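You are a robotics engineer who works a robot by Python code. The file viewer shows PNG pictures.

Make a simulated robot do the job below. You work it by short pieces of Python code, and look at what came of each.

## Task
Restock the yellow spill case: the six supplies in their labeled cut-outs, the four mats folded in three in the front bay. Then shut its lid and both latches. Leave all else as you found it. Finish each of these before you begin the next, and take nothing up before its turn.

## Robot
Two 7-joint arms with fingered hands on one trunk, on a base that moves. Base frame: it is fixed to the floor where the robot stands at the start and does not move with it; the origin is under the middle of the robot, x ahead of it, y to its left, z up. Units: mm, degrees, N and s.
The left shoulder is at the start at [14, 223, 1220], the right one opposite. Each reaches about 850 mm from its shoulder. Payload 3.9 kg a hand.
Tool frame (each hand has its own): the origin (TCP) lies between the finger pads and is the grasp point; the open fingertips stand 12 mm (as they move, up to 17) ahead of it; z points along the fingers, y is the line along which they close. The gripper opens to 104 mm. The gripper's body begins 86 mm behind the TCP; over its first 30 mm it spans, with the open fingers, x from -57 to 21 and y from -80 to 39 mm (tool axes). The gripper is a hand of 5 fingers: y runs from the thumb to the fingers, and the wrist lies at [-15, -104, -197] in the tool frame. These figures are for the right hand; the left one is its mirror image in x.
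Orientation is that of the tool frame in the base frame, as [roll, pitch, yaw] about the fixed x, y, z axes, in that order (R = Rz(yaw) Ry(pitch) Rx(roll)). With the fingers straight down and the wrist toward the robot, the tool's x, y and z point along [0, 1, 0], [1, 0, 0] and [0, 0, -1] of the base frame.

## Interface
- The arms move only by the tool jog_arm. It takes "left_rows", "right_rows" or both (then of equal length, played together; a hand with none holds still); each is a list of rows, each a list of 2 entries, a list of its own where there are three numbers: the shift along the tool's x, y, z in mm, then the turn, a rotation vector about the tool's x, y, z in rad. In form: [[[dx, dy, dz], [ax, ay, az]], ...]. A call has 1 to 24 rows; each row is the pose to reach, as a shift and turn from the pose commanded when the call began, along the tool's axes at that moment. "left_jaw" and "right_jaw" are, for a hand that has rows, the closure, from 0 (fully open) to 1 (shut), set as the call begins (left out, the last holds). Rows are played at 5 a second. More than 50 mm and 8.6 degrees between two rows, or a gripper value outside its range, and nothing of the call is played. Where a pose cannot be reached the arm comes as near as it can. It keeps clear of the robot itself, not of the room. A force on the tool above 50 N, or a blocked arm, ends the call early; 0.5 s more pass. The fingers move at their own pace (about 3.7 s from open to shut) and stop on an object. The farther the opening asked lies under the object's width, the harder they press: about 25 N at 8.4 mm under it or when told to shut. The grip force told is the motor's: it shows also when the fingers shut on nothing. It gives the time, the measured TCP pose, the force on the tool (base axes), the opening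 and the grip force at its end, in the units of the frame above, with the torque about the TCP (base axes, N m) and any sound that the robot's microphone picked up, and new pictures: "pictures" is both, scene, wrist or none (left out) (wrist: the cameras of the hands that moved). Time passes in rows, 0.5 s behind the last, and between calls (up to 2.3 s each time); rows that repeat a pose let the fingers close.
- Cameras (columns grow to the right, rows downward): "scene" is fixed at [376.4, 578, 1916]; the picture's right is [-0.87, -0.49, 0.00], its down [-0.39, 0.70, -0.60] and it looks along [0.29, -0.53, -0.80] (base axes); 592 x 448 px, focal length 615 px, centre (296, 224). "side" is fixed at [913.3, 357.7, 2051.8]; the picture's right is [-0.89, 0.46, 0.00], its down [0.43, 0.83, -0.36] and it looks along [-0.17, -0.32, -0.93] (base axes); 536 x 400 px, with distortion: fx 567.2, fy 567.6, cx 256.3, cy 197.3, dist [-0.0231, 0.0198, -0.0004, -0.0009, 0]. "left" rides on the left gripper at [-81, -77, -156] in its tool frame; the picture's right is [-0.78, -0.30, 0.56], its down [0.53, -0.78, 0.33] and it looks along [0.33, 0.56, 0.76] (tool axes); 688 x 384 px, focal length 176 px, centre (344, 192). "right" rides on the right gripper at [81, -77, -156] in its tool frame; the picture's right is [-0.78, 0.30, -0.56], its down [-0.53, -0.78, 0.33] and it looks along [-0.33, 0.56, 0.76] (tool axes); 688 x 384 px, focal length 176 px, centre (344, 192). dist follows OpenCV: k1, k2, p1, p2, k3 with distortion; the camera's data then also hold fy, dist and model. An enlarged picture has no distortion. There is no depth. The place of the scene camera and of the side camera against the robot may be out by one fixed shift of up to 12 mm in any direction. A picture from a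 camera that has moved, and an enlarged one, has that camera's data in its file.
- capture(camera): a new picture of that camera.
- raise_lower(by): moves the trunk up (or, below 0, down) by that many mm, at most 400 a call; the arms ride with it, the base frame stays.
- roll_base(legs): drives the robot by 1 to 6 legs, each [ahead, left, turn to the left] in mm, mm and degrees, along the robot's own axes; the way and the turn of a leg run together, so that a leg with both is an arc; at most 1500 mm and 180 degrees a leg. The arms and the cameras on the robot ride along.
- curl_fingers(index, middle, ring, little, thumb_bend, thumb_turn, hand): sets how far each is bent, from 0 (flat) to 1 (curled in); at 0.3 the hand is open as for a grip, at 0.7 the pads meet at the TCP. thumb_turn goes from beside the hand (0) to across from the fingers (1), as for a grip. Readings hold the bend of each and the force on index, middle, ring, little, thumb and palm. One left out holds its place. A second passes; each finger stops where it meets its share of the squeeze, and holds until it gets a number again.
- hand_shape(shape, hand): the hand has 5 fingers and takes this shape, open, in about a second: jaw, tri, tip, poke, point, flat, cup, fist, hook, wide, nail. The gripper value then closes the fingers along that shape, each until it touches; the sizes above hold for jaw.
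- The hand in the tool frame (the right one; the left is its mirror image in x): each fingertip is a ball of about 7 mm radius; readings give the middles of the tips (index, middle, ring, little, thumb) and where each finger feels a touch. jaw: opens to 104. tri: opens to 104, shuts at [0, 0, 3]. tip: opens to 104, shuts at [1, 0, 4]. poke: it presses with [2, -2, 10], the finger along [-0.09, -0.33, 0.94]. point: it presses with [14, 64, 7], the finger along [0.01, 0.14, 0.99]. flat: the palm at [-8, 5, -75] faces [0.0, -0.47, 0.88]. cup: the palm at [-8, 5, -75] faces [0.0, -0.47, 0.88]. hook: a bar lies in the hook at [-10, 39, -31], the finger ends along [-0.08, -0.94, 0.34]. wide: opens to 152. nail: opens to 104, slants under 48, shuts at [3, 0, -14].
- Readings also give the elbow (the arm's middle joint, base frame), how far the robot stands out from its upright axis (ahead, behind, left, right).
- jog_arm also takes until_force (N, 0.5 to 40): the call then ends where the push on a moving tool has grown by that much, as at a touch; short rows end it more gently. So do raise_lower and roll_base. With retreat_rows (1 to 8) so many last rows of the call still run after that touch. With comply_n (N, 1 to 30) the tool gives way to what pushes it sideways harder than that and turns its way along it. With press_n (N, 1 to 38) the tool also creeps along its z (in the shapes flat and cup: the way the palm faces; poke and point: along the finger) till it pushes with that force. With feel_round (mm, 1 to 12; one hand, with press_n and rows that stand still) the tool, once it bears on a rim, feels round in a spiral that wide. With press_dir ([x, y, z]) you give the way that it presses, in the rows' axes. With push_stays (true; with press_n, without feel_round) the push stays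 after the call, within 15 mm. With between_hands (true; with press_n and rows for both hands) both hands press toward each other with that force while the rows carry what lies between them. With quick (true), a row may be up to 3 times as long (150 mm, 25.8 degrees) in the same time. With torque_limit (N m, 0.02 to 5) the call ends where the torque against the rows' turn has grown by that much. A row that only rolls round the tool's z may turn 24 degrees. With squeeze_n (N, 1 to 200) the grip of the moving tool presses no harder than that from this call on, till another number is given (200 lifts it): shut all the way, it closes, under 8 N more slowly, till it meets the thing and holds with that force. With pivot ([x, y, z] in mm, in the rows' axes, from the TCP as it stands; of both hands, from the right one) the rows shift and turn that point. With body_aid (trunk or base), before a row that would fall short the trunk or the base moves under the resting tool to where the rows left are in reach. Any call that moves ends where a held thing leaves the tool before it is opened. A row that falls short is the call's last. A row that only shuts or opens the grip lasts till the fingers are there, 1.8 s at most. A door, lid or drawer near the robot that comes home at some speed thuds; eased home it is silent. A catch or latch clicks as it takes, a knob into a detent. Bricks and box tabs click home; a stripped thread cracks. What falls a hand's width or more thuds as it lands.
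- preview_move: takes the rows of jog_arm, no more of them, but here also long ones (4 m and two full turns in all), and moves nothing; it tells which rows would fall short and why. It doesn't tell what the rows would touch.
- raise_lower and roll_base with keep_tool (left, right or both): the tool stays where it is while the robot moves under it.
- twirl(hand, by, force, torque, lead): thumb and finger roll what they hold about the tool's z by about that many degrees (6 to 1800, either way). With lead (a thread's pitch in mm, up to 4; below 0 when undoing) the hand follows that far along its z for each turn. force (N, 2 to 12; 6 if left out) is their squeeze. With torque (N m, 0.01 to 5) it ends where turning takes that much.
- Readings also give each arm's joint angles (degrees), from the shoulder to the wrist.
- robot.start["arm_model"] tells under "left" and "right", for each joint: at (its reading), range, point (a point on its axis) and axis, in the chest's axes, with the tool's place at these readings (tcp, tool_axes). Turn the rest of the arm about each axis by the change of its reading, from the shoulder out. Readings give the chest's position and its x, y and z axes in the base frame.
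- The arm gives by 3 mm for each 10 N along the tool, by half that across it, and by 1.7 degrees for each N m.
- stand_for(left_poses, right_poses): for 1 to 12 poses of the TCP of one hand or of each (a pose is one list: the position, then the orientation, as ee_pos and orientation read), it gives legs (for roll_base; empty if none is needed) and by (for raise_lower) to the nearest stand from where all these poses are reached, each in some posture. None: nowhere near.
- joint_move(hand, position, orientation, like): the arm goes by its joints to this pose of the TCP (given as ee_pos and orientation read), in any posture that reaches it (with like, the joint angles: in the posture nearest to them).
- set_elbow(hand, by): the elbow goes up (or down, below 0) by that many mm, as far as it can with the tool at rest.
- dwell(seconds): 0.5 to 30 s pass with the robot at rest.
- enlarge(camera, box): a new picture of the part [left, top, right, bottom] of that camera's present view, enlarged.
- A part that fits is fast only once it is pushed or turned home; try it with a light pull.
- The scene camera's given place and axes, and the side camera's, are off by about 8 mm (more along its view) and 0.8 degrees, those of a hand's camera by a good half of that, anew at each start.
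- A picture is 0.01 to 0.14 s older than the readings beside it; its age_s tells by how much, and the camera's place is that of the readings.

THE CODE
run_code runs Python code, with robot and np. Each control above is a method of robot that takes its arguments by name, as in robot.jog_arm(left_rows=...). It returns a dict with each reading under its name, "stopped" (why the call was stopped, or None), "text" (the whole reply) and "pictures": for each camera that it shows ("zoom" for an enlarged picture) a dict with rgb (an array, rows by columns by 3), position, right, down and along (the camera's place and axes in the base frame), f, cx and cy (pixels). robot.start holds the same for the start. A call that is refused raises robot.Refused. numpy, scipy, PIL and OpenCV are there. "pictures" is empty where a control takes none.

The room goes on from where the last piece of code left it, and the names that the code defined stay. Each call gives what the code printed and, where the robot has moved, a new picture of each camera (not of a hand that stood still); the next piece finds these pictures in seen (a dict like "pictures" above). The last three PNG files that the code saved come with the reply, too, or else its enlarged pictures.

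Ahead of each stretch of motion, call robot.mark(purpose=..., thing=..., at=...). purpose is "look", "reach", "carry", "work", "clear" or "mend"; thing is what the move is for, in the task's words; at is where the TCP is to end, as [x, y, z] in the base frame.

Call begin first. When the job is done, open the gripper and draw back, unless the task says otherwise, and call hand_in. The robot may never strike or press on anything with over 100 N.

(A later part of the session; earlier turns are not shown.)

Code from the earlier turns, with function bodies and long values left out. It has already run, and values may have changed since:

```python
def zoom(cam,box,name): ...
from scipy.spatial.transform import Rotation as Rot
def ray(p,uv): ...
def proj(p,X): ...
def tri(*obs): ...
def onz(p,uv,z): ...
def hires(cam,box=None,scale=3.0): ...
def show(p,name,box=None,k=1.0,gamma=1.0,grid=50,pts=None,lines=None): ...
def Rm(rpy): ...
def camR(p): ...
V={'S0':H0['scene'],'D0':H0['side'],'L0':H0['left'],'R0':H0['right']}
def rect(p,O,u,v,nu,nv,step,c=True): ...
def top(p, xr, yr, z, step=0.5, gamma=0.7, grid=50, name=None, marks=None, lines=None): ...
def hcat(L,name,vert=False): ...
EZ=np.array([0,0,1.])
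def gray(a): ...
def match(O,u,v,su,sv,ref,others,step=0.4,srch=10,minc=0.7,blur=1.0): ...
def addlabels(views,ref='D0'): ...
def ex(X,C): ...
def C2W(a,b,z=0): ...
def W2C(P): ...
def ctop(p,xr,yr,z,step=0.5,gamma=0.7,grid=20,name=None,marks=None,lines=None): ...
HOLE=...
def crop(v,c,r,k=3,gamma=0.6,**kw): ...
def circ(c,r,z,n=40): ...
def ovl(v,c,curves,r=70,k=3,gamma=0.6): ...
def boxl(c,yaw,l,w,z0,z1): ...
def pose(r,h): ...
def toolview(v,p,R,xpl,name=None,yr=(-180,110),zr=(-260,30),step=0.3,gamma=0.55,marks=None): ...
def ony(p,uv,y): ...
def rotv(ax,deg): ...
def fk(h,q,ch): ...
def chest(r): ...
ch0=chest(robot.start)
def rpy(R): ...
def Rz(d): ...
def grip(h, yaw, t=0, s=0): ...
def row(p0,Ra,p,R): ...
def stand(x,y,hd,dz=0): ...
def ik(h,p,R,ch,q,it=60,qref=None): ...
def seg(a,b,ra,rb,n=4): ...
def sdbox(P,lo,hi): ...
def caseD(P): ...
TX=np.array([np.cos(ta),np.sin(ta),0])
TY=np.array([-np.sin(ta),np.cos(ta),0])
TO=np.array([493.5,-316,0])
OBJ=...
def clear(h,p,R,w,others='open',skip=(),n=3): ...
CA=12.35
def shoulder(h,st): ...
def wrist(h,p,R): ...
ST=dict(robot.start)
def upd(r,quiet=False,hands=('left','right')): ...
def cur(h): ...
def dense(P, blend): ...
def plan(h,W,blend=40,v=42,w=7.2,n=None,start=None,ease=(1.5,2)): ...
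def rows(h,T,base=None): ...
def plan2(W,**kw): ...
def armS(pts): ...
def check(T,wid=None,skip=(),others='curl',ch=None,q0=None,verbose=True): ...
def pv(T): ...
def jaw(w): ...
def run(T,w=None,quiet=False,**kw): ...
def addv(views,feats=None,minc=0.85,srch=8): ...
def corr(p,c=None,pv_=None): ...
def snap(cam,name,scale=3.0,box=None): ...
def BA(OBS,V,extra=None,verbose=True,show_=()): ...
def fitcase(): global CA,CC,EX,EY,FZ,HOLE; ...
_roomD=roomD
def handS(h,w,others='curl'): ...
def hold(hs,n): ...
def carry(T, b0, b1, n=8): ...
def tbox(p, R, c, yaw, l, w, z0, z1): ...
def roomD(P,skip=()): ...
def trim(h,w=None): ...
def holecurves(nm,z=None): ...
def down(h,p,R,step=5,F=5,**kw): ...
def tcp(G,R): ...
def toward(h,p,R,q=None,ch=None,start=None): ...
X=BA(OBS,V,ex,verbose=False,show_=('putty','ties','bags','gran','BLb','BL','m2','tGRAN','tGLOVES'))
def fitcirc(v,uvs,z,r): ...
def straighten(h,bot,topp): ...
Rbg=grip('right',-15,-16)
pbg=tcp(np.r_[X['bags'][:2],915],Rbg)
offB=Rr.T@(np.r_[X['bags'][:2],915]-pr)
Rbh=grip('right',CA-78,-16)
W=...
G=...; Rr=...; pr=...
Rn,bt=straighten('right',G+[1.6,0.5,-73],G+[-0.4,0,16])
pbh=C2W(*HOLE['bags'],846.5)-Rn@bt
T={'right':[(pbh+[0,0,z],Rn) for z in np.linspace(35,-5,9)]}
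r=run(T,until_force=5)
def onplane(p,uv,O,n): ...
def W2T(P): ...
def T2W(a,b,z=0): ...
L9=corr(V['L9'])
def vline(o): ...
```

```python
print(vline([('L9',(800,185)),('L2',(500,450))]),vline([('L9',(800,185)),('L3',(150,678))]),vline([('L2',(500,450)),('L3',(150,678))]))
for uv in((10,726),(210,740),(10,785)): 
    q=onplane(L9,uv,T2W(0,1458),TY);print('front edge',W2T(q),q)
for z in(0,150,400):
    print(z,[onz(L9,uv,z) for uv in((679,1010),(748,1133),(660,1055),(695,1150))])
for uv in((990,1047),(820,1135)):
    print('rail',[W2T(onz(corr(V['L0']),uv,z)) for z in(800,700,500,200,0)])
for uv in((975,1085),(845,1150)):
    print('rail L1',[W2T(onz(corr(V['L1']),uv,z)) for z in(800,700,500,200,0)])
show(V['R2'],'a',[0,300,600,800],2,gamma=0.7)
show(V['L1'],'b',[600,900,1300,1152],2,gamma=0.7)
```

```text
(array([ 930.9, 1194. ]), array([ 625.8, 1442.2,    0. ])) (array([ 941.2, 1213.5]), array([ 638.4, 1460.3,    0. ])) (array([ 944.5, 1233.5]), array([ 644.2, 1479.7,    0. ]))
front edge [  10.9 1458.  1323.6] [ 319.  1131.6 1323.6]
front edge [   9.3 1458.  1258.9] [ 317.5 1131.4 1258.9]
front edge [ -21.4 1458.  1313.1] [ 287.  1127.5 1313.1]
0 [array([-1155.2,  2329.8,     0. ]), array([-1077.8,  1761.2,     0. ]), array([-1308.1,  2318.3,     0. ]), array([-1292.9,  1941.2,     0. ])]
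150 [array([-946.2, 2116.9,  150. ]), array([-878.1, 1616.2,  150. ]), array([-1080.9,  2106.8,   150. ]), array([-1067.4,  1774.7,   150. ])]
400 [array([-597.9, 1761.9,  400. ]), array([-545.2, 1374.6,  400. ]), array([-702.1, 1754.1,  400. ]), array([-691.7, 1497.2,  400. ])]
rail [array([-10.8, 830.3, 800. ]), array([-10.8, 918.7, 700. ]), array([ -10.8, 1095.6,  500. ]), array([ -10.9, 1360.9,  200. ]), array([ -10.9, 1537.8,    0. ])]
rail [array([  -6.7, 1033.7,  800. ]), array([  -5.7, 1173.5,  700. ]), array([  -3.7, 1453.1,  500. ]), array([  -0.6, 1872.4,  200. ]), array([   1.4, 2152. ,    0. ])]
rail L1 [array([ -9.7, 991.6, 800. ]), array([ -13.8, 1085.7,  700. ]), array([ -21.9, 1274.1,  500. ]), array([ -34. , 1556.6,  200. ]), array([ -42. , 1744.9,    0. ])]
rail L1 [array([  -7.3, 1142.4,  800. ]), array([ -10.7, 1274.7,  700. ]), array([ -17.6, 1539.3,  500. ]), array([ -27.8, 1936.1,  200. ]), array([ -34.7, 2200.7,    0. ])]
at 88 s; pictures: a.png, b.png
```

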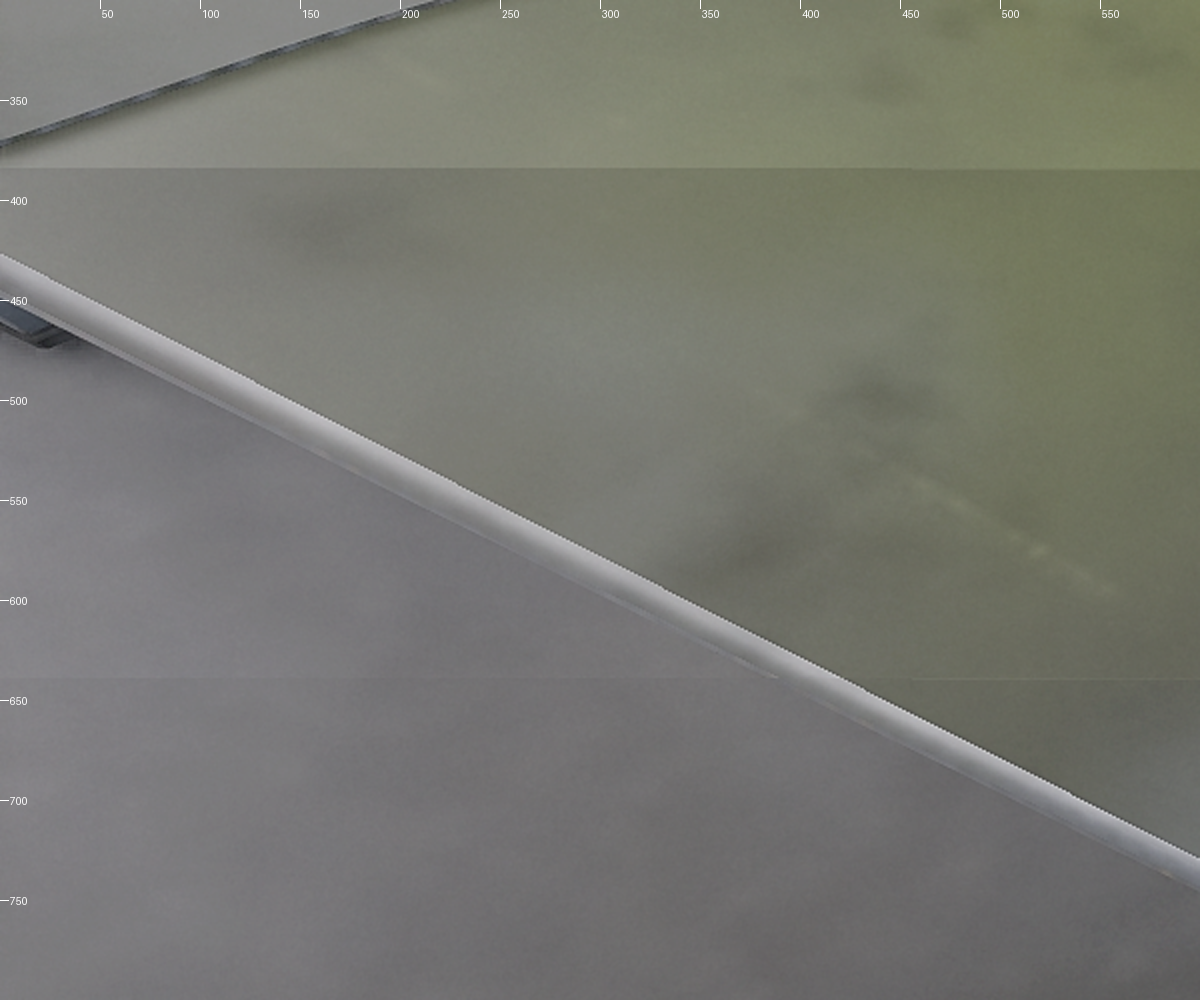

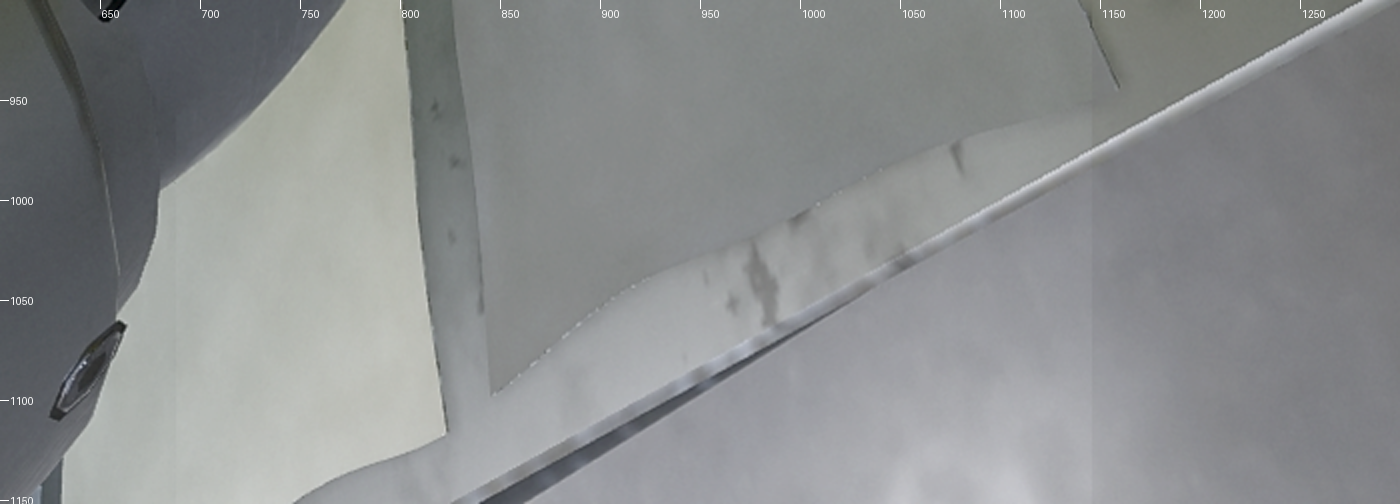

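```python
OBJ['bags']=('c',C2W(*HOLE['bags'])[:2],20,932)
def roomD(P,skip=()):
    D=_roomD(P-np.array([0,0,4.]),skip);Q=np.c_[(P-TO)@TX,(P-TO)@TY,P[:,2]]
    D['table']=sdbox(Q,(0,0,805),(672,1405,842));D['panel']=sdbox(Q,(-30,1445,0),(700,1560,2500));D['bwall']=sdbox(Q,(655,-260,0),(800,3000,2500))
    return D
def pair(c,yaw,sep=240,s=0,inw=0):
    c=np.array(c,float);v=Rz(yaw)[:,1]
    return {'left':(c+v*sep/2,grip('left',yaw-inw,0,s)),'right':(c-v*sep/2,grip('right',yaw+inw,0,s))}
def rel(b0,b1,p,R):
    dR=Rz(b1[2]-b0[2]);return dR@(np.array(p)-np.r_[b0[:2],0])+np.r_[b1[:2],0],dR@R
def basepose():
    c,A=chest(ST);hd=np.degrees(np.arctan2(A[1,0],A[0,0]));p=c-Rz(hd)@ch0[0];return np.array([p[0],p[1],hd])
print(basepose(),ST['robot x, y, heading'])
GRAY=np.array([[402,468],[696,486],[672,775],[378,755.]])
gc=np.r_[(GRAY[1]+GRAY[2])/2-95*Rz(4.2)[:2,0],0];print(gc)
Bg=(150,520,4);B=basepose()
hov={h:rel(Bg,B,*v) for h,v in pair(gc+[0,0,1010],4.2).items()}
pr,Rr=cur('right')
W={'right':[(pr+[0,0,50],Rr),(pr+[-20,5,105],Rr),hov['right']],'left':[hov['left']]}
T=plan2(W,blend=[0,20,50,0])
QQ=check(T,{'left':36,'right':50},skip=('bags',));pv(T)
def simseq(b,q,PP,start,**kw):
    ch=stand(*b);T={h:plan(h,[p[h] for p in PP],start=start[h],n=20,blend=20) for h in('left','right')}
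    return check(T,{'left':5,'right':5},ch=ch,q0=q,**kw),{h:T[h][-1] for h in T}
q1,e1=simseq(Bg,QQ,[pair(gc+[0,0,855],4.2)],pair(gc+[0,0,1010],4.2))
for Bb in((215,140,4),(180,140,0),(200,110,-5),(160,100,0)):
    print(Bb)
    hi=pair(C2W(-36,0,1140),CA);car={h:rel(Bb,Bg,*hi[h]) for h in hi}
    q2,e2=simseq(Bg,q1,[pair(gc+[0,0,1060],4.2),car],e1,verbose=False)
    q3,e3=simseq(Bb,q2,[pair(C2W(-36,0,1020),CA),pair(C2W(-133,0,928),CA)],hi)
    q4,e4=simseq(Bb,q3,[pair(C2W(-55,0,862),CA)],e3)
```

```text
[257.4 145.2   6.1] [259.6, 146.8, 6.2]
[589.3 623.5   0. ]
left n 15 ikerr 0.1 q [ 82.  56. -83. 125.  51. -80.  71.] elbow [ 418.  647. 1193.] [((156, 14), 'table'), ((216, 14), 'lw'), ((248, 14), 'front'), ((249, 14), 'foam'), ((280, 14), 'back')]
right n 15 ikerr 0.1 q [ 104.   27. -107.  117. -122.   76.  -83.] elbow [ 601. -174. 1284.] [((19, 0), 'back'), ((26, 0), 'lid'), ((28, 0), 'ties'), ((44, 0), 'putty'), ((47, 14), 'lw')]
arm-arm 16
preview: ['every row is in reach']
left n 20 ikerr 0.2 q [ 65.  52. -92. 116.  28. -66.  79.] elbow [ 325. 1003. 1127.] [((2, 19), 'table'), ((45, 0), 'panel'), ((387, 19), 'bwall'), ((505, 19), 'lw'), ((506, 19), 'front')]
right n 20 ikerr 0.1 q [  87.   23. -117.  108. -144.   69.  -74.] elbow [ 494.  211. 1189.] [((2, 19), 'table'), ((210, 19), 'front'), ((210, 19), 'lw'), ((233, 19), 'latchL'), ((319, 19), 'foam')]
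arm-arm 16
(215, 140, 4)
left n 20 ikerr 0.2 q [ 80.  -2. -96.  93.  43. -94. 104.] elbow [ 535.  355. 1156.] [((7, 19), 'front'), ((12, 19), 'latchL'), ((31, 19), 'lw'), ((74, 19), 'table'), ((96, 17), 'foam')]
right n 20 ikerr 0.1 q [  95.   74. -112.  110. -121.   42. -136.] elbow [ 373. -384. 1220.] [((7, 19), 'front'), ((12, 19), 'latchR'), ((31, 19), 'rw'), ((52, 19), 'wall'), ((74, 9), 'post')]
arm-arm 16
left n 20 ikerr 0.1 q [  75.   -3. -100.   74.   39.  -78.   96.] elbow [ 528.  349. 1130.] [((-2, 19), 'foam'), ((7, 0), 'front'), ((8, 19), 'table'), ((14, 0), 'latchL'), ((21, 15), 'lw')]
right n 20 ikerr 0.1 q [  86.   58. -114.   89. -120.   31. -136.] elbow [ 450. -336. 1198.] [((-2, 19), 'foam'), ((7, 0), 'front'), ((8, 19), 'table'), ((14, 0), 'latchR'), ((21, 19), 'rw')]
arm-arm 16
(180, 140, 0)
left n 20 ikerr 0.2 q [ 80.   2. -95.  89.  43. -92. 101.] elbow [ 515.  353. 1156.] [((7, 19), 'front'), ((12, 19), 'latchL'), ((31, 19), 'lw'), ((74, 19), 'table'), ((96, 17), 'foam')]
right n 20 ikerr 0.1 q [  92.   63. -109.   99. -115.   40. -142.] elbow [ 360. -366. 1218.] [((7, 19), 'front'), ((12, 19), 'latchR'), ((31, 19), 'rw'), ((71, 19), 'wall'), ((74, 19), 'table')]
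arm-arm 16
left n 20 ikerr 0.1 q [ 75.  -0. -97.  68.  40. -76.  92.] elbow [ 508.  342. 1129.] [((-2, 19), 'foam'), ((7, 0), 'front'), ((8, 19), 'table'), ((14, 0), 'latchL'), ((21, 15), 'lw')]
right n 20 ikerr 0.1 q [  84.   47. -110.   75. -108.   31. -149.] elbow [ 429. -309. 1186.] [((-2, 19), 'foam'), ((7, 0), 'front'), ((8, 19), 'table'), ((14, 0), 'latchR'), ((21, 19), 'rw')]
arm-arm 16
(200, 110, -5)
left n 20 ikerr 0.2 q [ 79.  13. -94. 102.  42. -97. 106.] elbow [ 553.  355. 1151.] [((7, 19), 'front'), ((12, 19), 'latchL'), ((31, 19), 'lw'), ((74, 19), 'table'), ((96, 17), 'foam')]
right n 20 ikerr 0.1 q [  92.   55. -108.  101. -119.   42. -136.] elbow [ 375. -388. 1217.] [((7, 19), 'front'), ((12, 19), 'latchR'), ((31, 19), 'rw'), ((48, 19), 'wall'), ((74, 19), 'table')]
arm-arm 16
left n 20 ikerr 0.1 q [ 75.  13. -97.  84.  38. -81.  98.] elbow [ 547.  355. 1127.] [((-2, 19), 'foam'), ((7, 0), 'front'), ((8, 19), 'table'), ((14, 0), 'latchL'), ((21, 15), 'lw')]
right n 20 ikerr 0.1 q [  84.   40. -109.   77. -114.   33. -143.] elbow [ 438. -330. 1182.] [((-2, 19), 'foam'), ((7, 0), 'front'), ((8, 19), 'table'), ((14, 0), 'latchR'), ((21, 19), 'rw')]
arm-arm 16
(160, 100, 0)
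left n 20 ikerr 0.2 q [ 79.   8. -93.  91.  42. -90.  98.] elbow [ 494.  350. 1155.] [((7, 19), 'front'), ((12, 19), 'latchL'), ((31, 19), 'lw'), ((74, 19), 'table'), ((96, 17), 'foam')]
right n 20 ikerr 0.1 q [  92.   56. -108.   97. -117.   42. -137.] elbow [ 372. -384. 1217.] [((7, 19), 'front'), ((12, 19), 'latchR'), ((31, 19), 'rw'), ((52, 19), 'wall'), ((74, 19), 'table')]
arm-arm 16
left n 20 ikerr 0.1 q [ 75.   5. -96.  70.  39. -74.  89.] elbow [ 489.  333. 1128.] [((-2, 19), 'foam'), ((7, 0), 'front'), ((8, 19), 'table'), ((14, 0), 'latchL'), ((21, 15), 'lw')]
right n 20 ikerr 0.1 q [  83.   40. -109.   71. -109.   33. -146.] elbow [ 433. -321. 1181.] [((-2, 19), 'foam'), ((7, 0), 'front'), ((8, 19), 'table'), ((14, 0), 'latchR'), ((21, 19), 'rw')]
arm-arm 16
at 88 s; pictures: scene, side
```

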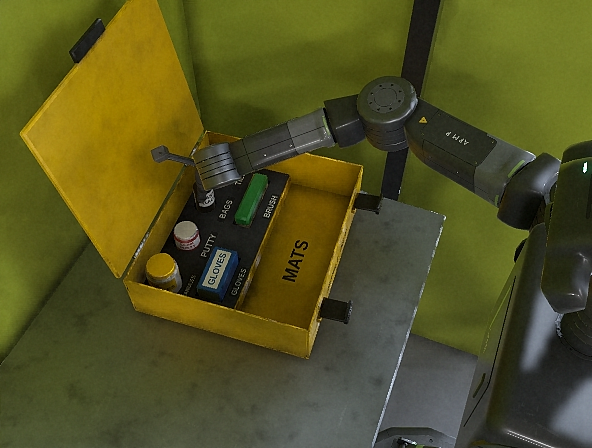

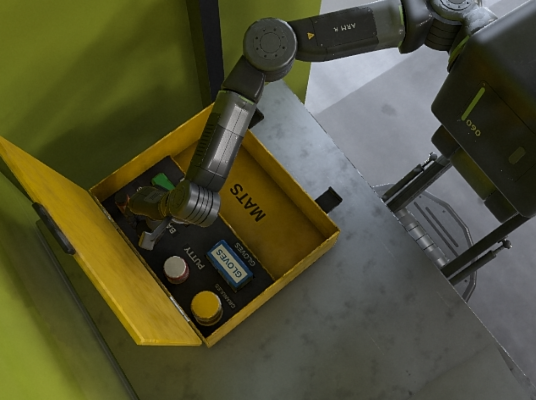

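```python
def leg(b1,b0=None):
    b0=basepose() if b0 is None else b0;th=b1[2]-b0[2]
    d=Rz(-b0[2]-th/2)@np.r_[np.array(b1[:2])-b0[:2],0];k=1 if abs(th)<1e-6 else (np.radians(th)/2)/np.sin(np.radians(th)/2)
    return [round(float(d[0]*k),1),round(float(d[1]*k),1),round(float(th),2)]
def roll(b1,**kw):
    r=upd(robot.roll_base(legs=[leg(b1)],**kw));print('base',basepose(),r['stands out']);return r
Bg=(150,490,4)
hov={h:rel(Bg,B,*v) for h,v in pair(gc+[0,0,1005],4.2,244).items()}
robot.mark(purpose='clear',thing='waste bags',at=(pr+[-20,5,105]).tolist())
r=run(hold(['right'],2),{'right':47},quiet=True)
pr,Rr=cur('right')
W={'right':[(pr+[0,0,50],Rr),(pr+[-20,5,105],Rr),hov['right']],'left':[hov['left']]}
T=plan2(W,blend=[0,20,50,0])
QQ=check(T,{'left':36,'right':47},skip=('bags',));r=pv(T)
if 'every row' in r['text']:
    robot.mark(purpose='reach',thing='grey mat',at=(gc+[0,0,855]).tolist())
    r=run(T,{'left':38})
    if not r['stopped']:
        r=roll(Bg)
        snap('left','L14');snap('right','R14');snap('side','D14')
        hcat([top(V[v],(340,1000),(400,1150),843,0.9,grid=100) for v in('L14','R14')],'a')
        show(V['D14'],'b',[200,400,1000,1100],1.2,gamma=0.7)
```

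```text
left n 15 ikerr 0.1 q [ 82.  61. -83. 124.  52. -76.  67.] elbow [ 391.  662. 1194.] [((152, 14), 'table'), ((246, 14), 'lw'), ((263, 14), 'front'), ((275, 14), 'foam'), ((300, 14), 'back')]
right n 15 ikerr 0.1 q [ 103.   22. -107.  113. -122.   77.  -81.] elbow [ 610. -146. 1281.] [((20, 0), 'back'), ((27, 0), 'lid'), ((29, 0), 'ties'), ((42, 14), 'lw'), ((45, 0), 'putty')]
arm-arm 20
preview: ['every row is in reach']
t 93.0 stopped: None
  right [704.2, 173.0, 1004.5] [-180.0, 0.4, 96.5] F [-0.2, -0.2, 0.1] w 46.8 g 0.1 ff [0.0, 0.0, 0.0, 0.0, 0.1, 0.1] q [102.1, 21.8, -105.8, 113.7, -122.8, 78.2, -81.7] el [611.0, -147.0, 1278.0]
  left [678.3, 416.1, 1005.4] [-179.8, -0.1, 96.4] F [0.2, 0.5, -0.9] w 37.1 g 0.1 ff [0.1, 0.0, 0.0, 0.0, 0.0, 0.0] q [80.1, 60.9, -81.0, 124.6, 52.1, -76.7, 66.6] el [391.0, 660.0, 1191.9]
   * left joints allow a turn about the tool's z of : [220.0, -110.0]
   * right joints allow a turn about the tool's z of : [300.0, -60.0]
t 96.0 stopped: None
  left [574.5, 745.8, 1005.0] [-179.8, 0.0, 94.9] F [0.0, 0.4, -0.7] w 37.1 g 0.1 ff [0.1, 0.0, 0.0, 0.0, 0.0, 0.0] q [80.0, 61.0, -81.0, 124.6, 52.0, -76.7, 66.6] el [294.0, 997.0, 1192.0]
  right [594.5, 502.3, 1005.0] [-179.9, 0.1, 94.9] F [-0.5, 0.2, -0.3] w 46.8 g 0.0 ff [0.0, 0.1, 0.1, 0.0, 0.0, 0.0] q [102.0, 21.9, -105.6, 113.5, -122.7, 78.0, -81.8] el [492.0, 183.0, 1277.0]
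base [146.7 486.    4.5] [510.0, 340.0, 570.0, 390.0]
at 96 s; pictures: scene, right, left, side, a.png, b.png
```

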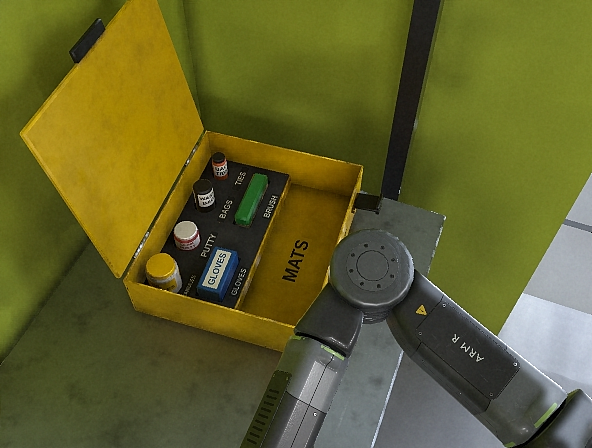

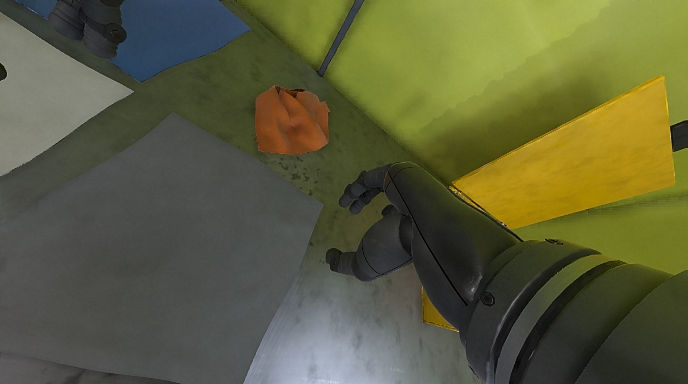

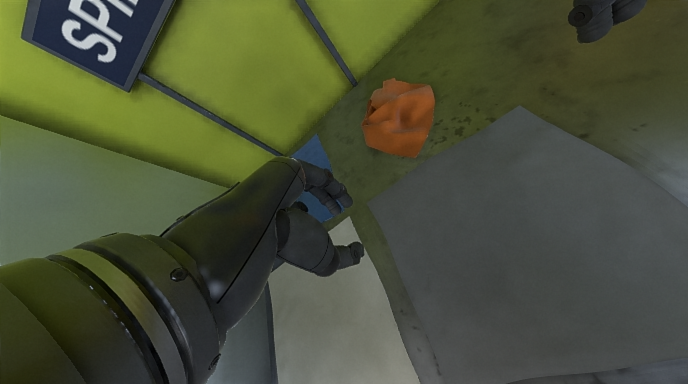

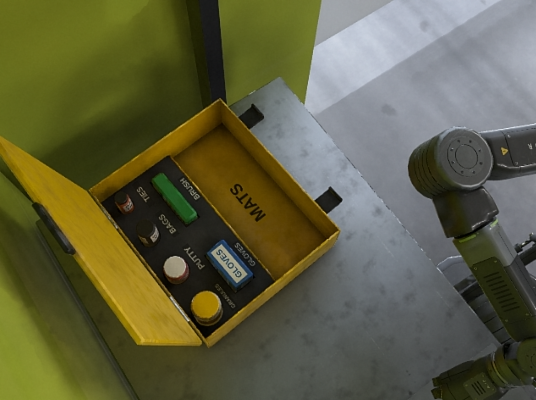

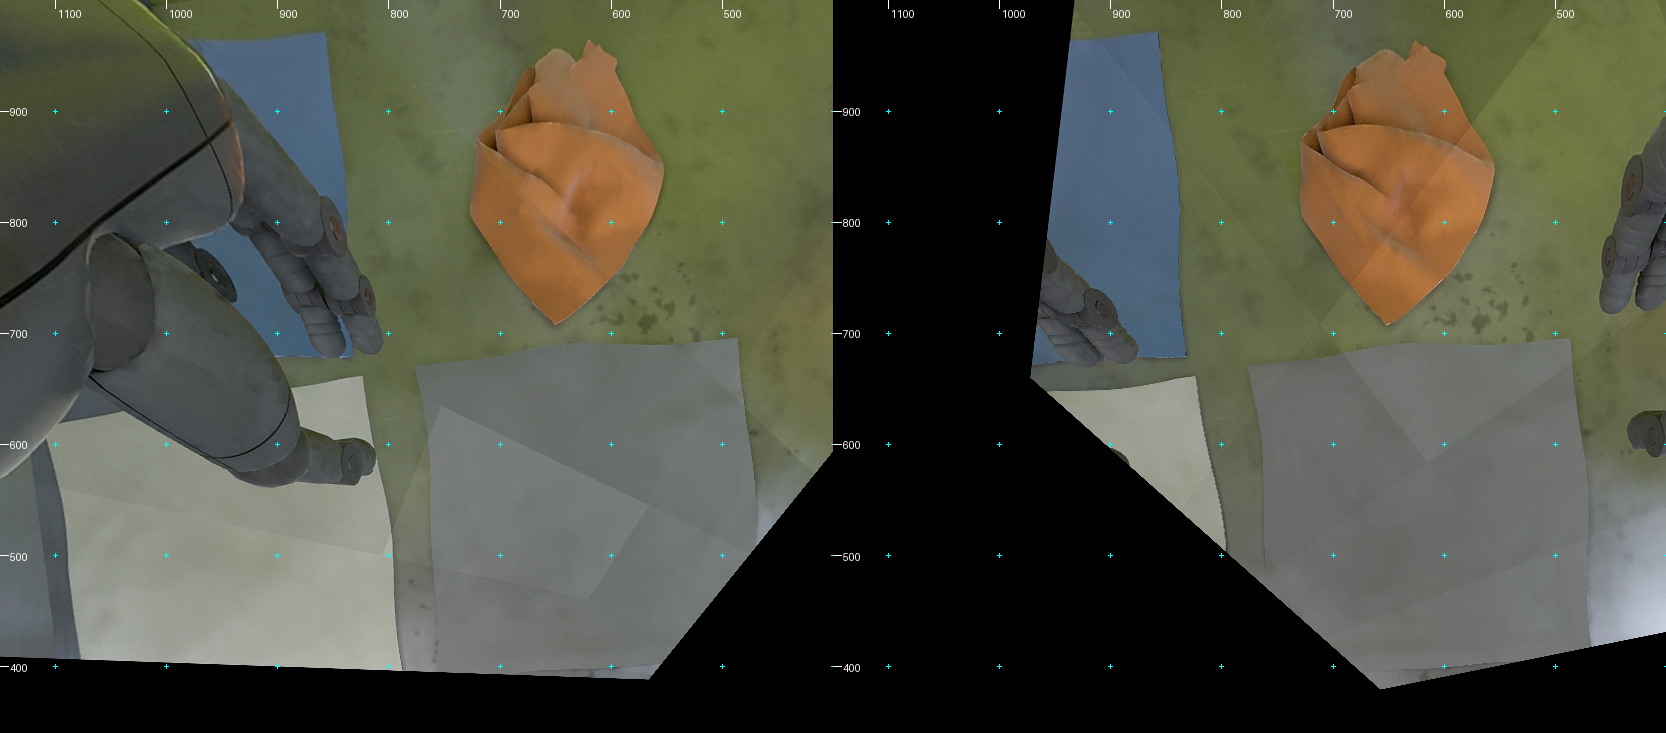

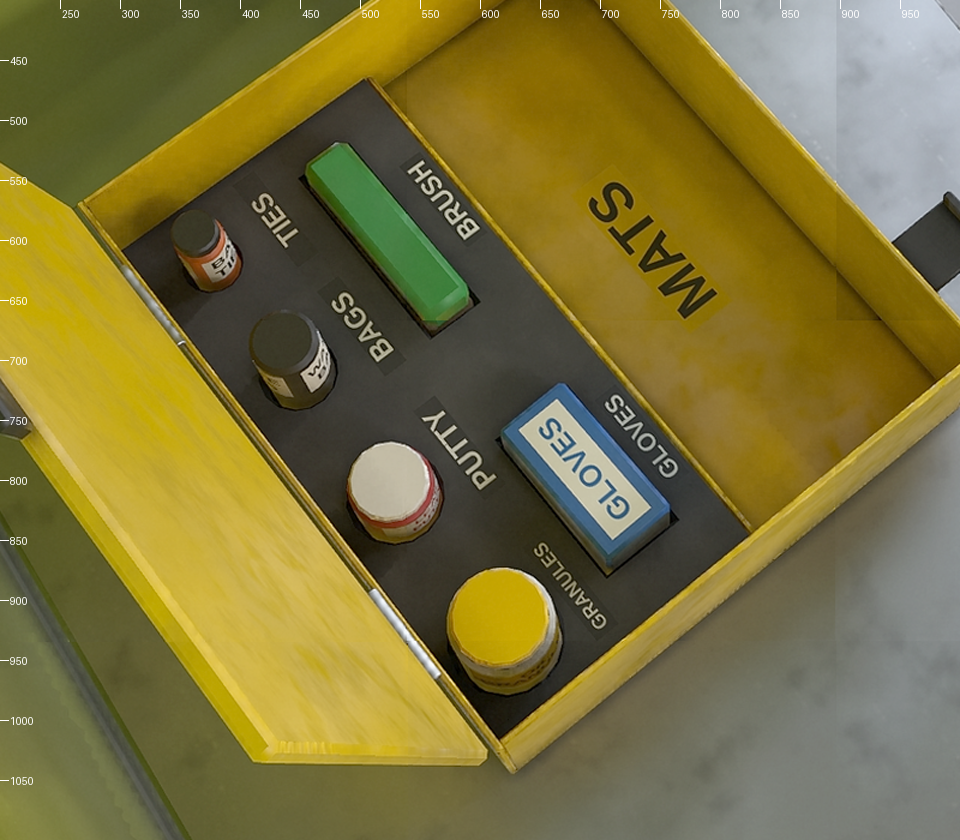

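```python
for k in list(OBJ): pass
PG=pair([589.5,619,0],4.2,244)
def at(PP,z): return {h:(np.r_[PP[h][0][:2],z],PP[h][1]) for h in PP}
def go(PPs,w=None,blend=40,chk=True,**kw):
    pk={k:kw.pop(k) for k in('v','ease','n') if k in kw}
    T=plan2({h:[p[h] for p in PPs] for h in PPs[0]},blend=blend,**pk)
    if chk:
        check(T,w);r=pv(T)
        if 'every row' not in r['text']: raise RuntimeError('not in reach')
    return run(T,w,**kw)
robot.mark(purpose='reach',thing='grey mat',at=[589.5,619,855])
r=go([at(PG,900),at(PG,859)],{'left':38,'right':38},v=36,ease=(1.5,3))
r=run({h:[at(PG,857)[h]]*5 for h in PG},press_n=4)
print(r['left_fingertips'],r['right_fingertips'])
```

```text
left n 7 ikerr 0.1 q [ 64.  56. -89. 115.  31. -62.  74.] elbow [ 300.  983. 1132.] [((6, 6), 'table'), ((58, 0), 'panel'), ((381, 4), 'bwall'), ((503, 6), 'lw'), ((504, 6), 'front')]
right n 7 ikerr 0.1 q [  86.   19. -116.  105. -142.   70.  -74.] elbow [ 499.  202. 1189.] [((6, 6), 'table'), ((206, 6), 'front'), ((206, 6), 'lw'), ((228, 6), 'latchL'), ((314, 6), 'foam')]
arm-arm 20
preview: ['every row is in reach']
t 97.7 stopped: None
  left [580.6, 740.5, 858.9] [-180.0, -0.3, 94.3] F [-0.1, 0.4, -0.3] w 37.1 g 0.0 ff [0.1, 0.0, 0.0, 0.1, 0.0, 0.0] q [63.7, 56.2, -89.0, 115.4, 30.3, -63.1, 74.1] el [299.0, 982.0, 1131.0]
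  right [598.7, 497.4, 859.1] [179.9, 0.0, 94.4] F [0.0, -0.1, -0.4] w 38.9 g 0.1 ff [0.0, 0.1, 0.0, 0.1, 0.0, 0.0] q [86.2, 18.8, -115.6, 105.6, -142.1, 70.9, -74.0] el [499.0, 199.0, 1187.0]
   * left joints allow a turn about the tool's z of : [40.0, -120.0]
   * right joints allow a turn about the tool's z of : [320.0, -60.0]
t 99.2 stopped: None
  left [580.8, 740.2, 852.7] [179.7, 0.3, 94.3] F [-0.3, -0.1, 5.2] w 37.4 g 0.0 ff [0.1, 0.0, 0.0, 0.1, 0.1, 0.0] q [62.7, 56.1, -88.9, 114.5, 29.4, -61.7, 74.5] el [298.0, 981.0, 1128.0]
  right [598.7, 496.9, 852.5] [179.8, -0.1, 93.8] F [-0.4, -0.8, 7.2] w 38.9 g 0.1 ff [0.0, 0.0, 0.0, 0.0, 0.0, 0.0] q [85.2, 18.4, -115.9, 104.6, -142.8, 70.8, -73.4] el [498.0, 201.0, 1182.0]
   * left joints allow a turn about the tool's z of : [40.0, -120.0]
   * right joints allow a turn about the tool's z of : [320.0, -60.0]
[[-8.4, 26.5, 3.9], [9.7, 26.0, 4.0], [24.9, -7.5, -55.0], [36.7, -8.2, -61.5], [-0.2, -27.2, 3.1]] [[9.1, 26.2, 3.7], [-8.2, 26.2, 4.2], [-25.3, -7.4, -55.9], [-36.9, -7.7, -62.1], [0.5, -27.1, 2.7]]
at 99 s; pictures: scene, right, left, side
```

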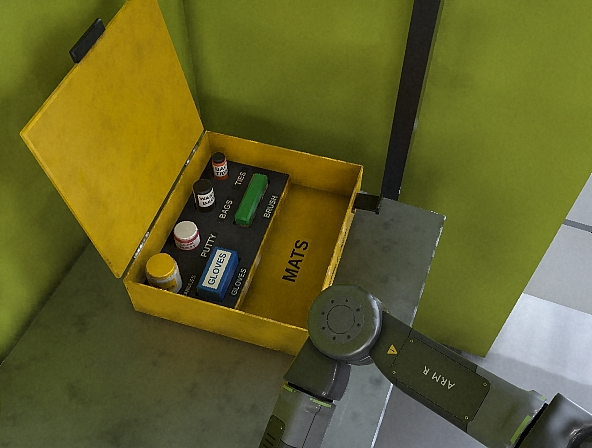

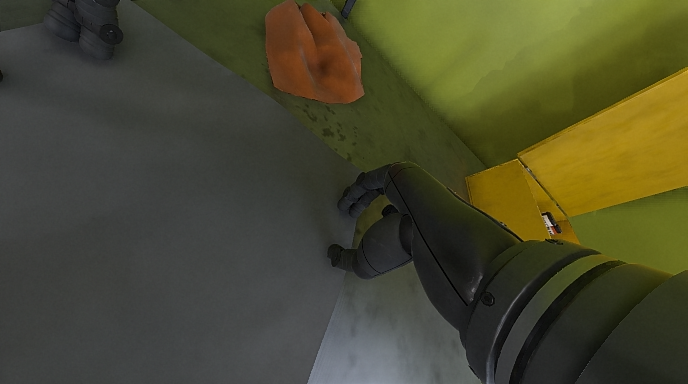

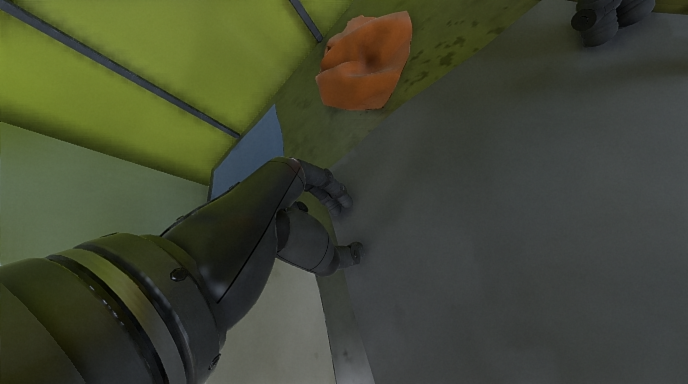

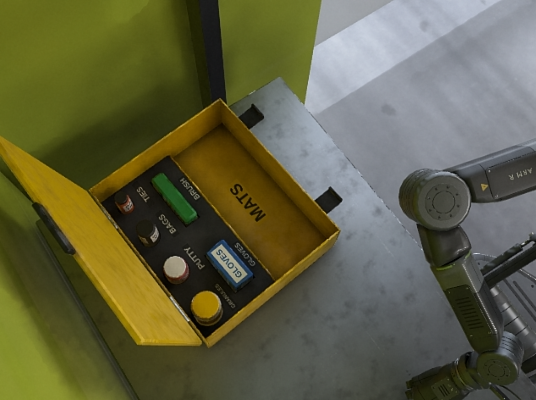

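```python
robot.mark(purpose='work',thing='grey mat',at=[589.5,619,853])
r=run(hold(['left','right'],8),{'left':0,'right':0},press_n=4,squeeze_n=200)
print(r['left_fingertips'],r['right_fingertips'])
snap('left','L15');snap('right','R15')
hcat([show(V['L15'],None,[850,400,1650,1000],gamma=0.6),show(V['R15'],None,[400,400,1200,1000],gamma=0.6)],'a')
```

```text
t 103.3 stopped: None
  left [581.2, 739.8, 853.3] [179.6, 0.3, 94.3] F [-0.1, -0.2, 5.4] w 0.0 g 25.0 ff [0.0, 0.0, 0.0, 0.0, 0.2, 0.0] q [62.7, 56.1, -88.8, 114.6, 29.3, -61.8, 74.6] el [298.0, 981.0, 1128.0]
  right [598.3, 497.1, 853.7] [179.9, -0.1, 93.9] F [-0.4, 1.7, 3.6] w 0.0 g 24.6 ff [0.1, 0.0, 0.1, 0.0, 0.0, 0.1] q [85.4, 18.5, -115.8, 104.9, -142.7, 70.8, -73.4] el [498.0, 201.0, 1183.0]
   * left joints allow a turn about the tool's z of : [40.0, -120.0]
   * right joints allow a turn about the tool's z of : [320.0, -60.0]
[[-10.4, 1.7, 3.6], [8.8, 3.4, 4.1], [25.3, -4.1, -65.6], [37.7, -6.2, -70.6], [0.9, -9.6, 3.6]] [[9.0, 3.9, 4.2], [-9.1, 1.4, 3.7], [-25.1, -4.5, -66.0], [-37.1, -5.3, -71.0], [1.1, -5.9, 2.6]]
at 103 s; pictures: scene, right, left, side, a.png
```

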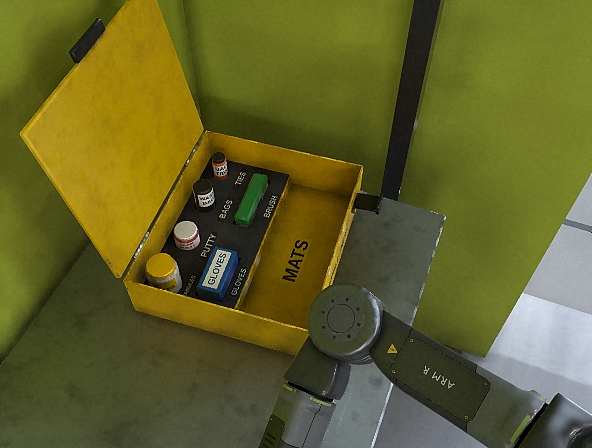

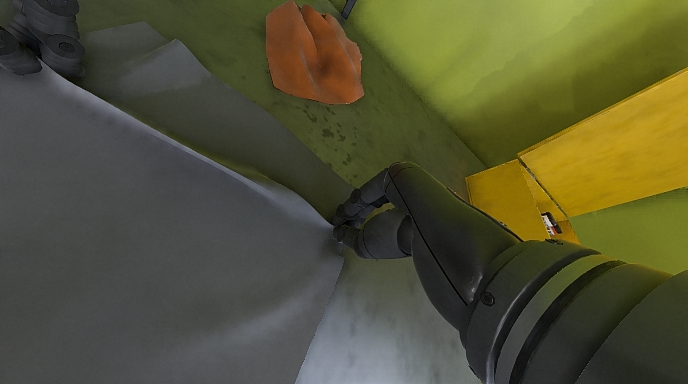

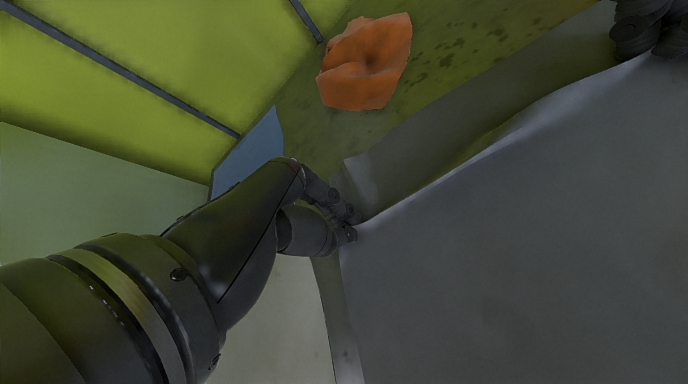

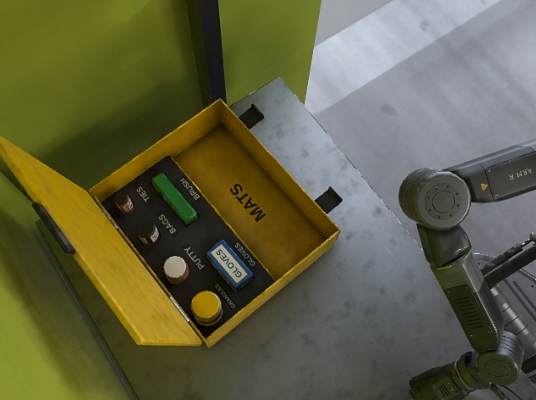

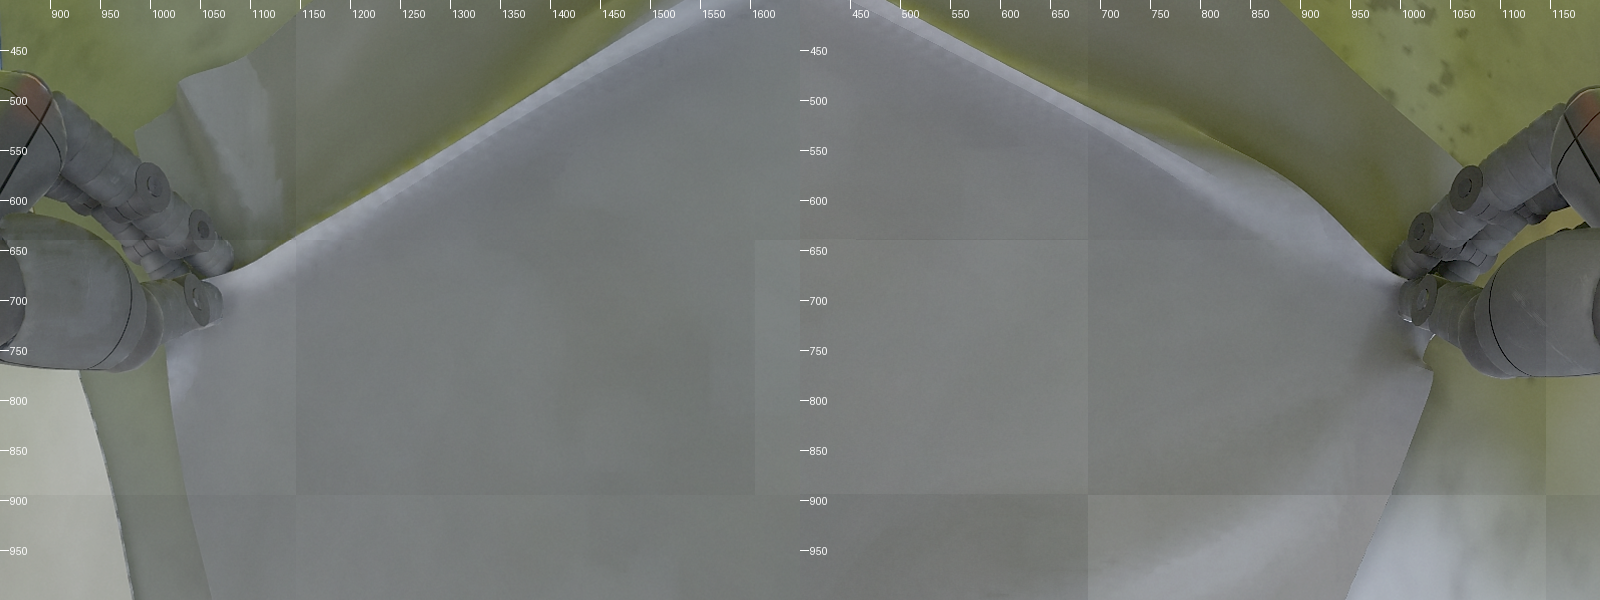

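```python
robot.mark(purpose='carry',thing='grey mat',at=C2W(-58,0,862).tolist())
r=go([at(PG,925)],v=20,ease=(2,1),chk=False)
```

```text
t 104.8 stopped: None
  left [580.6, 741.0, 922.8] [-179.9, -0.1, 93.8] F [0.3, -1.0, -0.8] w 0.0 g 25.2 ff [0.0, 0.0, 0.0, 0.1, 0.0, 0.1] q [69.3, 58.8, -84.3, 120.4, 39.7, -68.8, 69.2] el [296.0, 990.0, 1155.0]
  right [599.4, 496.9, 923.7] [-179.6, 0.1, 94.3] F [0.0, 1.4, -0.1] w 0.0 g 24.6 ff [0.0, 0.1, 0.0, 0.0, 0.1, 0.0] q [93.2, 20.7, -111.2, 110.2, -133.4, 74.3, -77.8] el [498.0, 189.0, 1227.0]
   * left joints allow a turn about the tool's z of : [220.0, -110.0]
   * right joints allow a turn about the tool's z of : [290.0, -60.0]
at 105 s; pictures: scene, right, left, side
```

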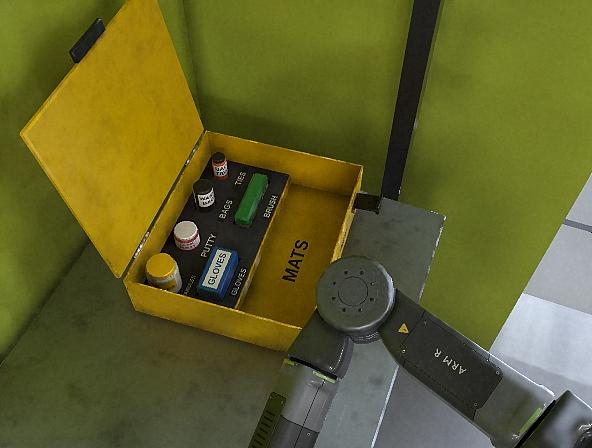

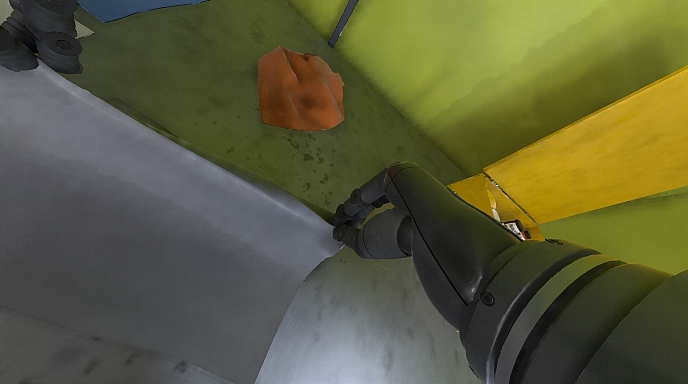

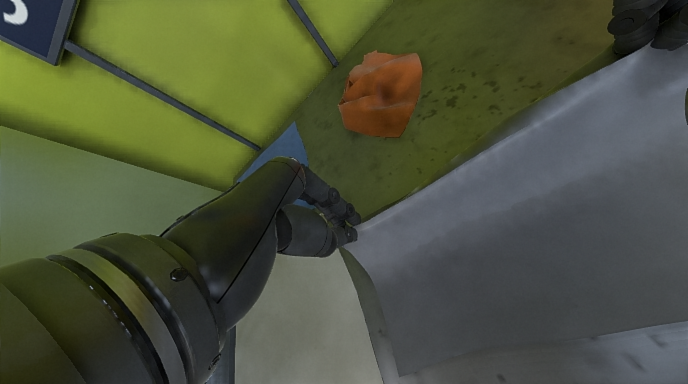

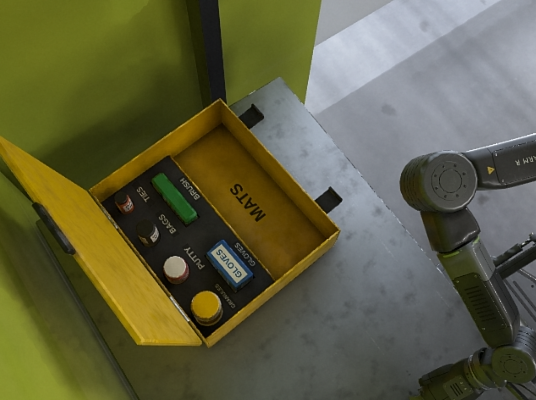

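```python
def mid():
    pl,Rl=cur('left');pr,Rr=cur('right');d=pl-pr
    return (pl+pr)/2,np.degrees(np.arctan2(-d[0],d[1])),np.linalg.norm(d)
def plan_pair(WP,sep=None,blend=40,v=40,ease=(2,2.5),n=None,s0=0):
    # WP: (centre, yaw[, s]); both hands ride on one rigid bar
    c,yaw,sp=mid();sep=sep or sp
    enc=lambda y,s:Rz(y)@rotv(np.array([0,1.,0]),s)
    P=plan(None,[(w[0],enc(w[1],w[2] if len(w)>2 else 0)) for w in WP],blend=blend,v=v,ease=ease,n=n,start=(c,enc(yaw,s0)),w=5)
    T={'left':[],'right':[]}
    for i,(p,R) in enumerate(P):
        y,s,_=Rot.from_matrix(R).as_euler('ZYX',degrees=True);k=min(1,(i+1)/3)
        for h,v_ in pair(p,y,sp*(1-k)+sep*k,s).items(): T[h].append(v_)
    return T
def go2(WP,sep=None,chk=True,w=None,**kw):
    pk={k:kw.pop(k) for k in('v','ease','n','blend','s0') if k in kw}
    T=plan_pair(WP,sep,**pk)
    if chk:
        check(T,w);r=pv(T)
        if 'every row' not in r['text']: raise RuntimeError('not in reach')
    return run(T,w,**kw)
Bb=(180,135,0);B=basepose();c,yaw,sp=mid();print(c,yaw,sp)
cc,_=rel(Bb,B,C2W(-45,0,1150),np.eye(3))
r=go2([(c+[0,0,140],yaw),(cc,CA-Bb[2]+B[2])],sep=242.5,blend=60)
if not r['stopped']:
    r=roll(Bb)
    snap('scene','S16',3.0,[150,60,450,380]);snap('side','D16',3.0,[100,50,400,330])
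    hcat([show(V['S16'],None,gamma=0.7),show(V['D16'],None,gamma=0.7)],'a')
    c,yaw,sp=mid();print(W2C(c),yaw,sp)
```

```text
[590.  619.  923.2] 4.404090127967332 244.82454942264266
left n 13 ikerr 0.0 q [ 99.   1. -78.  70.  57. -97.  76.] elbow [ 467.  720. 1272.] [((63, 2), 'panel'), ((84, 0), 'table'), ((299, 12), 'bwall'), ((345, 12), 'lid'), ((352, 12), 'lw')]
right n 13 ikerr 0.0 q [ 109.   48.  -97.   76.  -90.   64. -162.] elbow [ 420.   54. 1294.] [((84, 0), 'table'), ((158, 12), 'lid'), ((196, 12), 'lw'), ((237, 12), 'back'), ((237, 12), 'gran')]
arm-arm 18
preview: ['every row is in reach']
t 108.7 stopped: None
  left [708.9, 475.2, 1149.1] [-179.9, 0.1, 106.8] F [0.3, 0.1, -0.6] w 0.0 g 25.0 ff [0.0, 0.0, 0.0, 0.1, 0.0, 0.0] q [99.2, 1.6, -78.2, 71.2, 57.4, -97.1, 76.4] el [467.0, 722.0, 1273.0]
  right [775.3, 242.1, 1150.0] [179.7, 0.0, 106.5] F [-0.4, 0.3, -0.1] w 0.0 g 25.5 ff [0.0, 0.1, 0.0, 0.0, 0.1, 0.0] q [109.5, 48.1, -96.7, 77.3, -91.1, 64.3, -161.0] el [418.0, 50.0, 1294.0]
   * left joints allow a turn about the tool's z of : [120.0, -50.0]
   * right joints allow a turn about the tool's z of : [120.0, 0.0]
t 112.2 stopped: None
  left [736.6, 84.1, 1148.6] [-179.7, -0.2, 101.9] F [0.4, -0.1, -0.9] w 0.0 g 24.8 ff [0.0, 0.0, 0.1, 0.0, 0.1, 0.0] q [99.3, 1.5, -78.2, 70.8, 57.5, -97.2, 76.1] el [516.0, 350.0, 1273.0]
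  right [782.3, -154.4, 1150.0] [179.8, 0.0, 101.6] F [0.0, 0.3, -0.1] w 0.0 g 24.7 ff [0.1, 0.0, 0.0, 0.0, 0.1, 0.0] q [109.5, 48.1, -96.7, 77.3, -91.1, 64.3, -160.9] el [410.0, -315.0, 1294.0]
base [178.6 138.6  -0.4] [650.0, 340.0, 280.0, 520.0]
[ -47.7    3.6 1149.3] 10.847208085038439 242.8429533669857
at 113 s; pictures: scene, right, left, side, a.png
```

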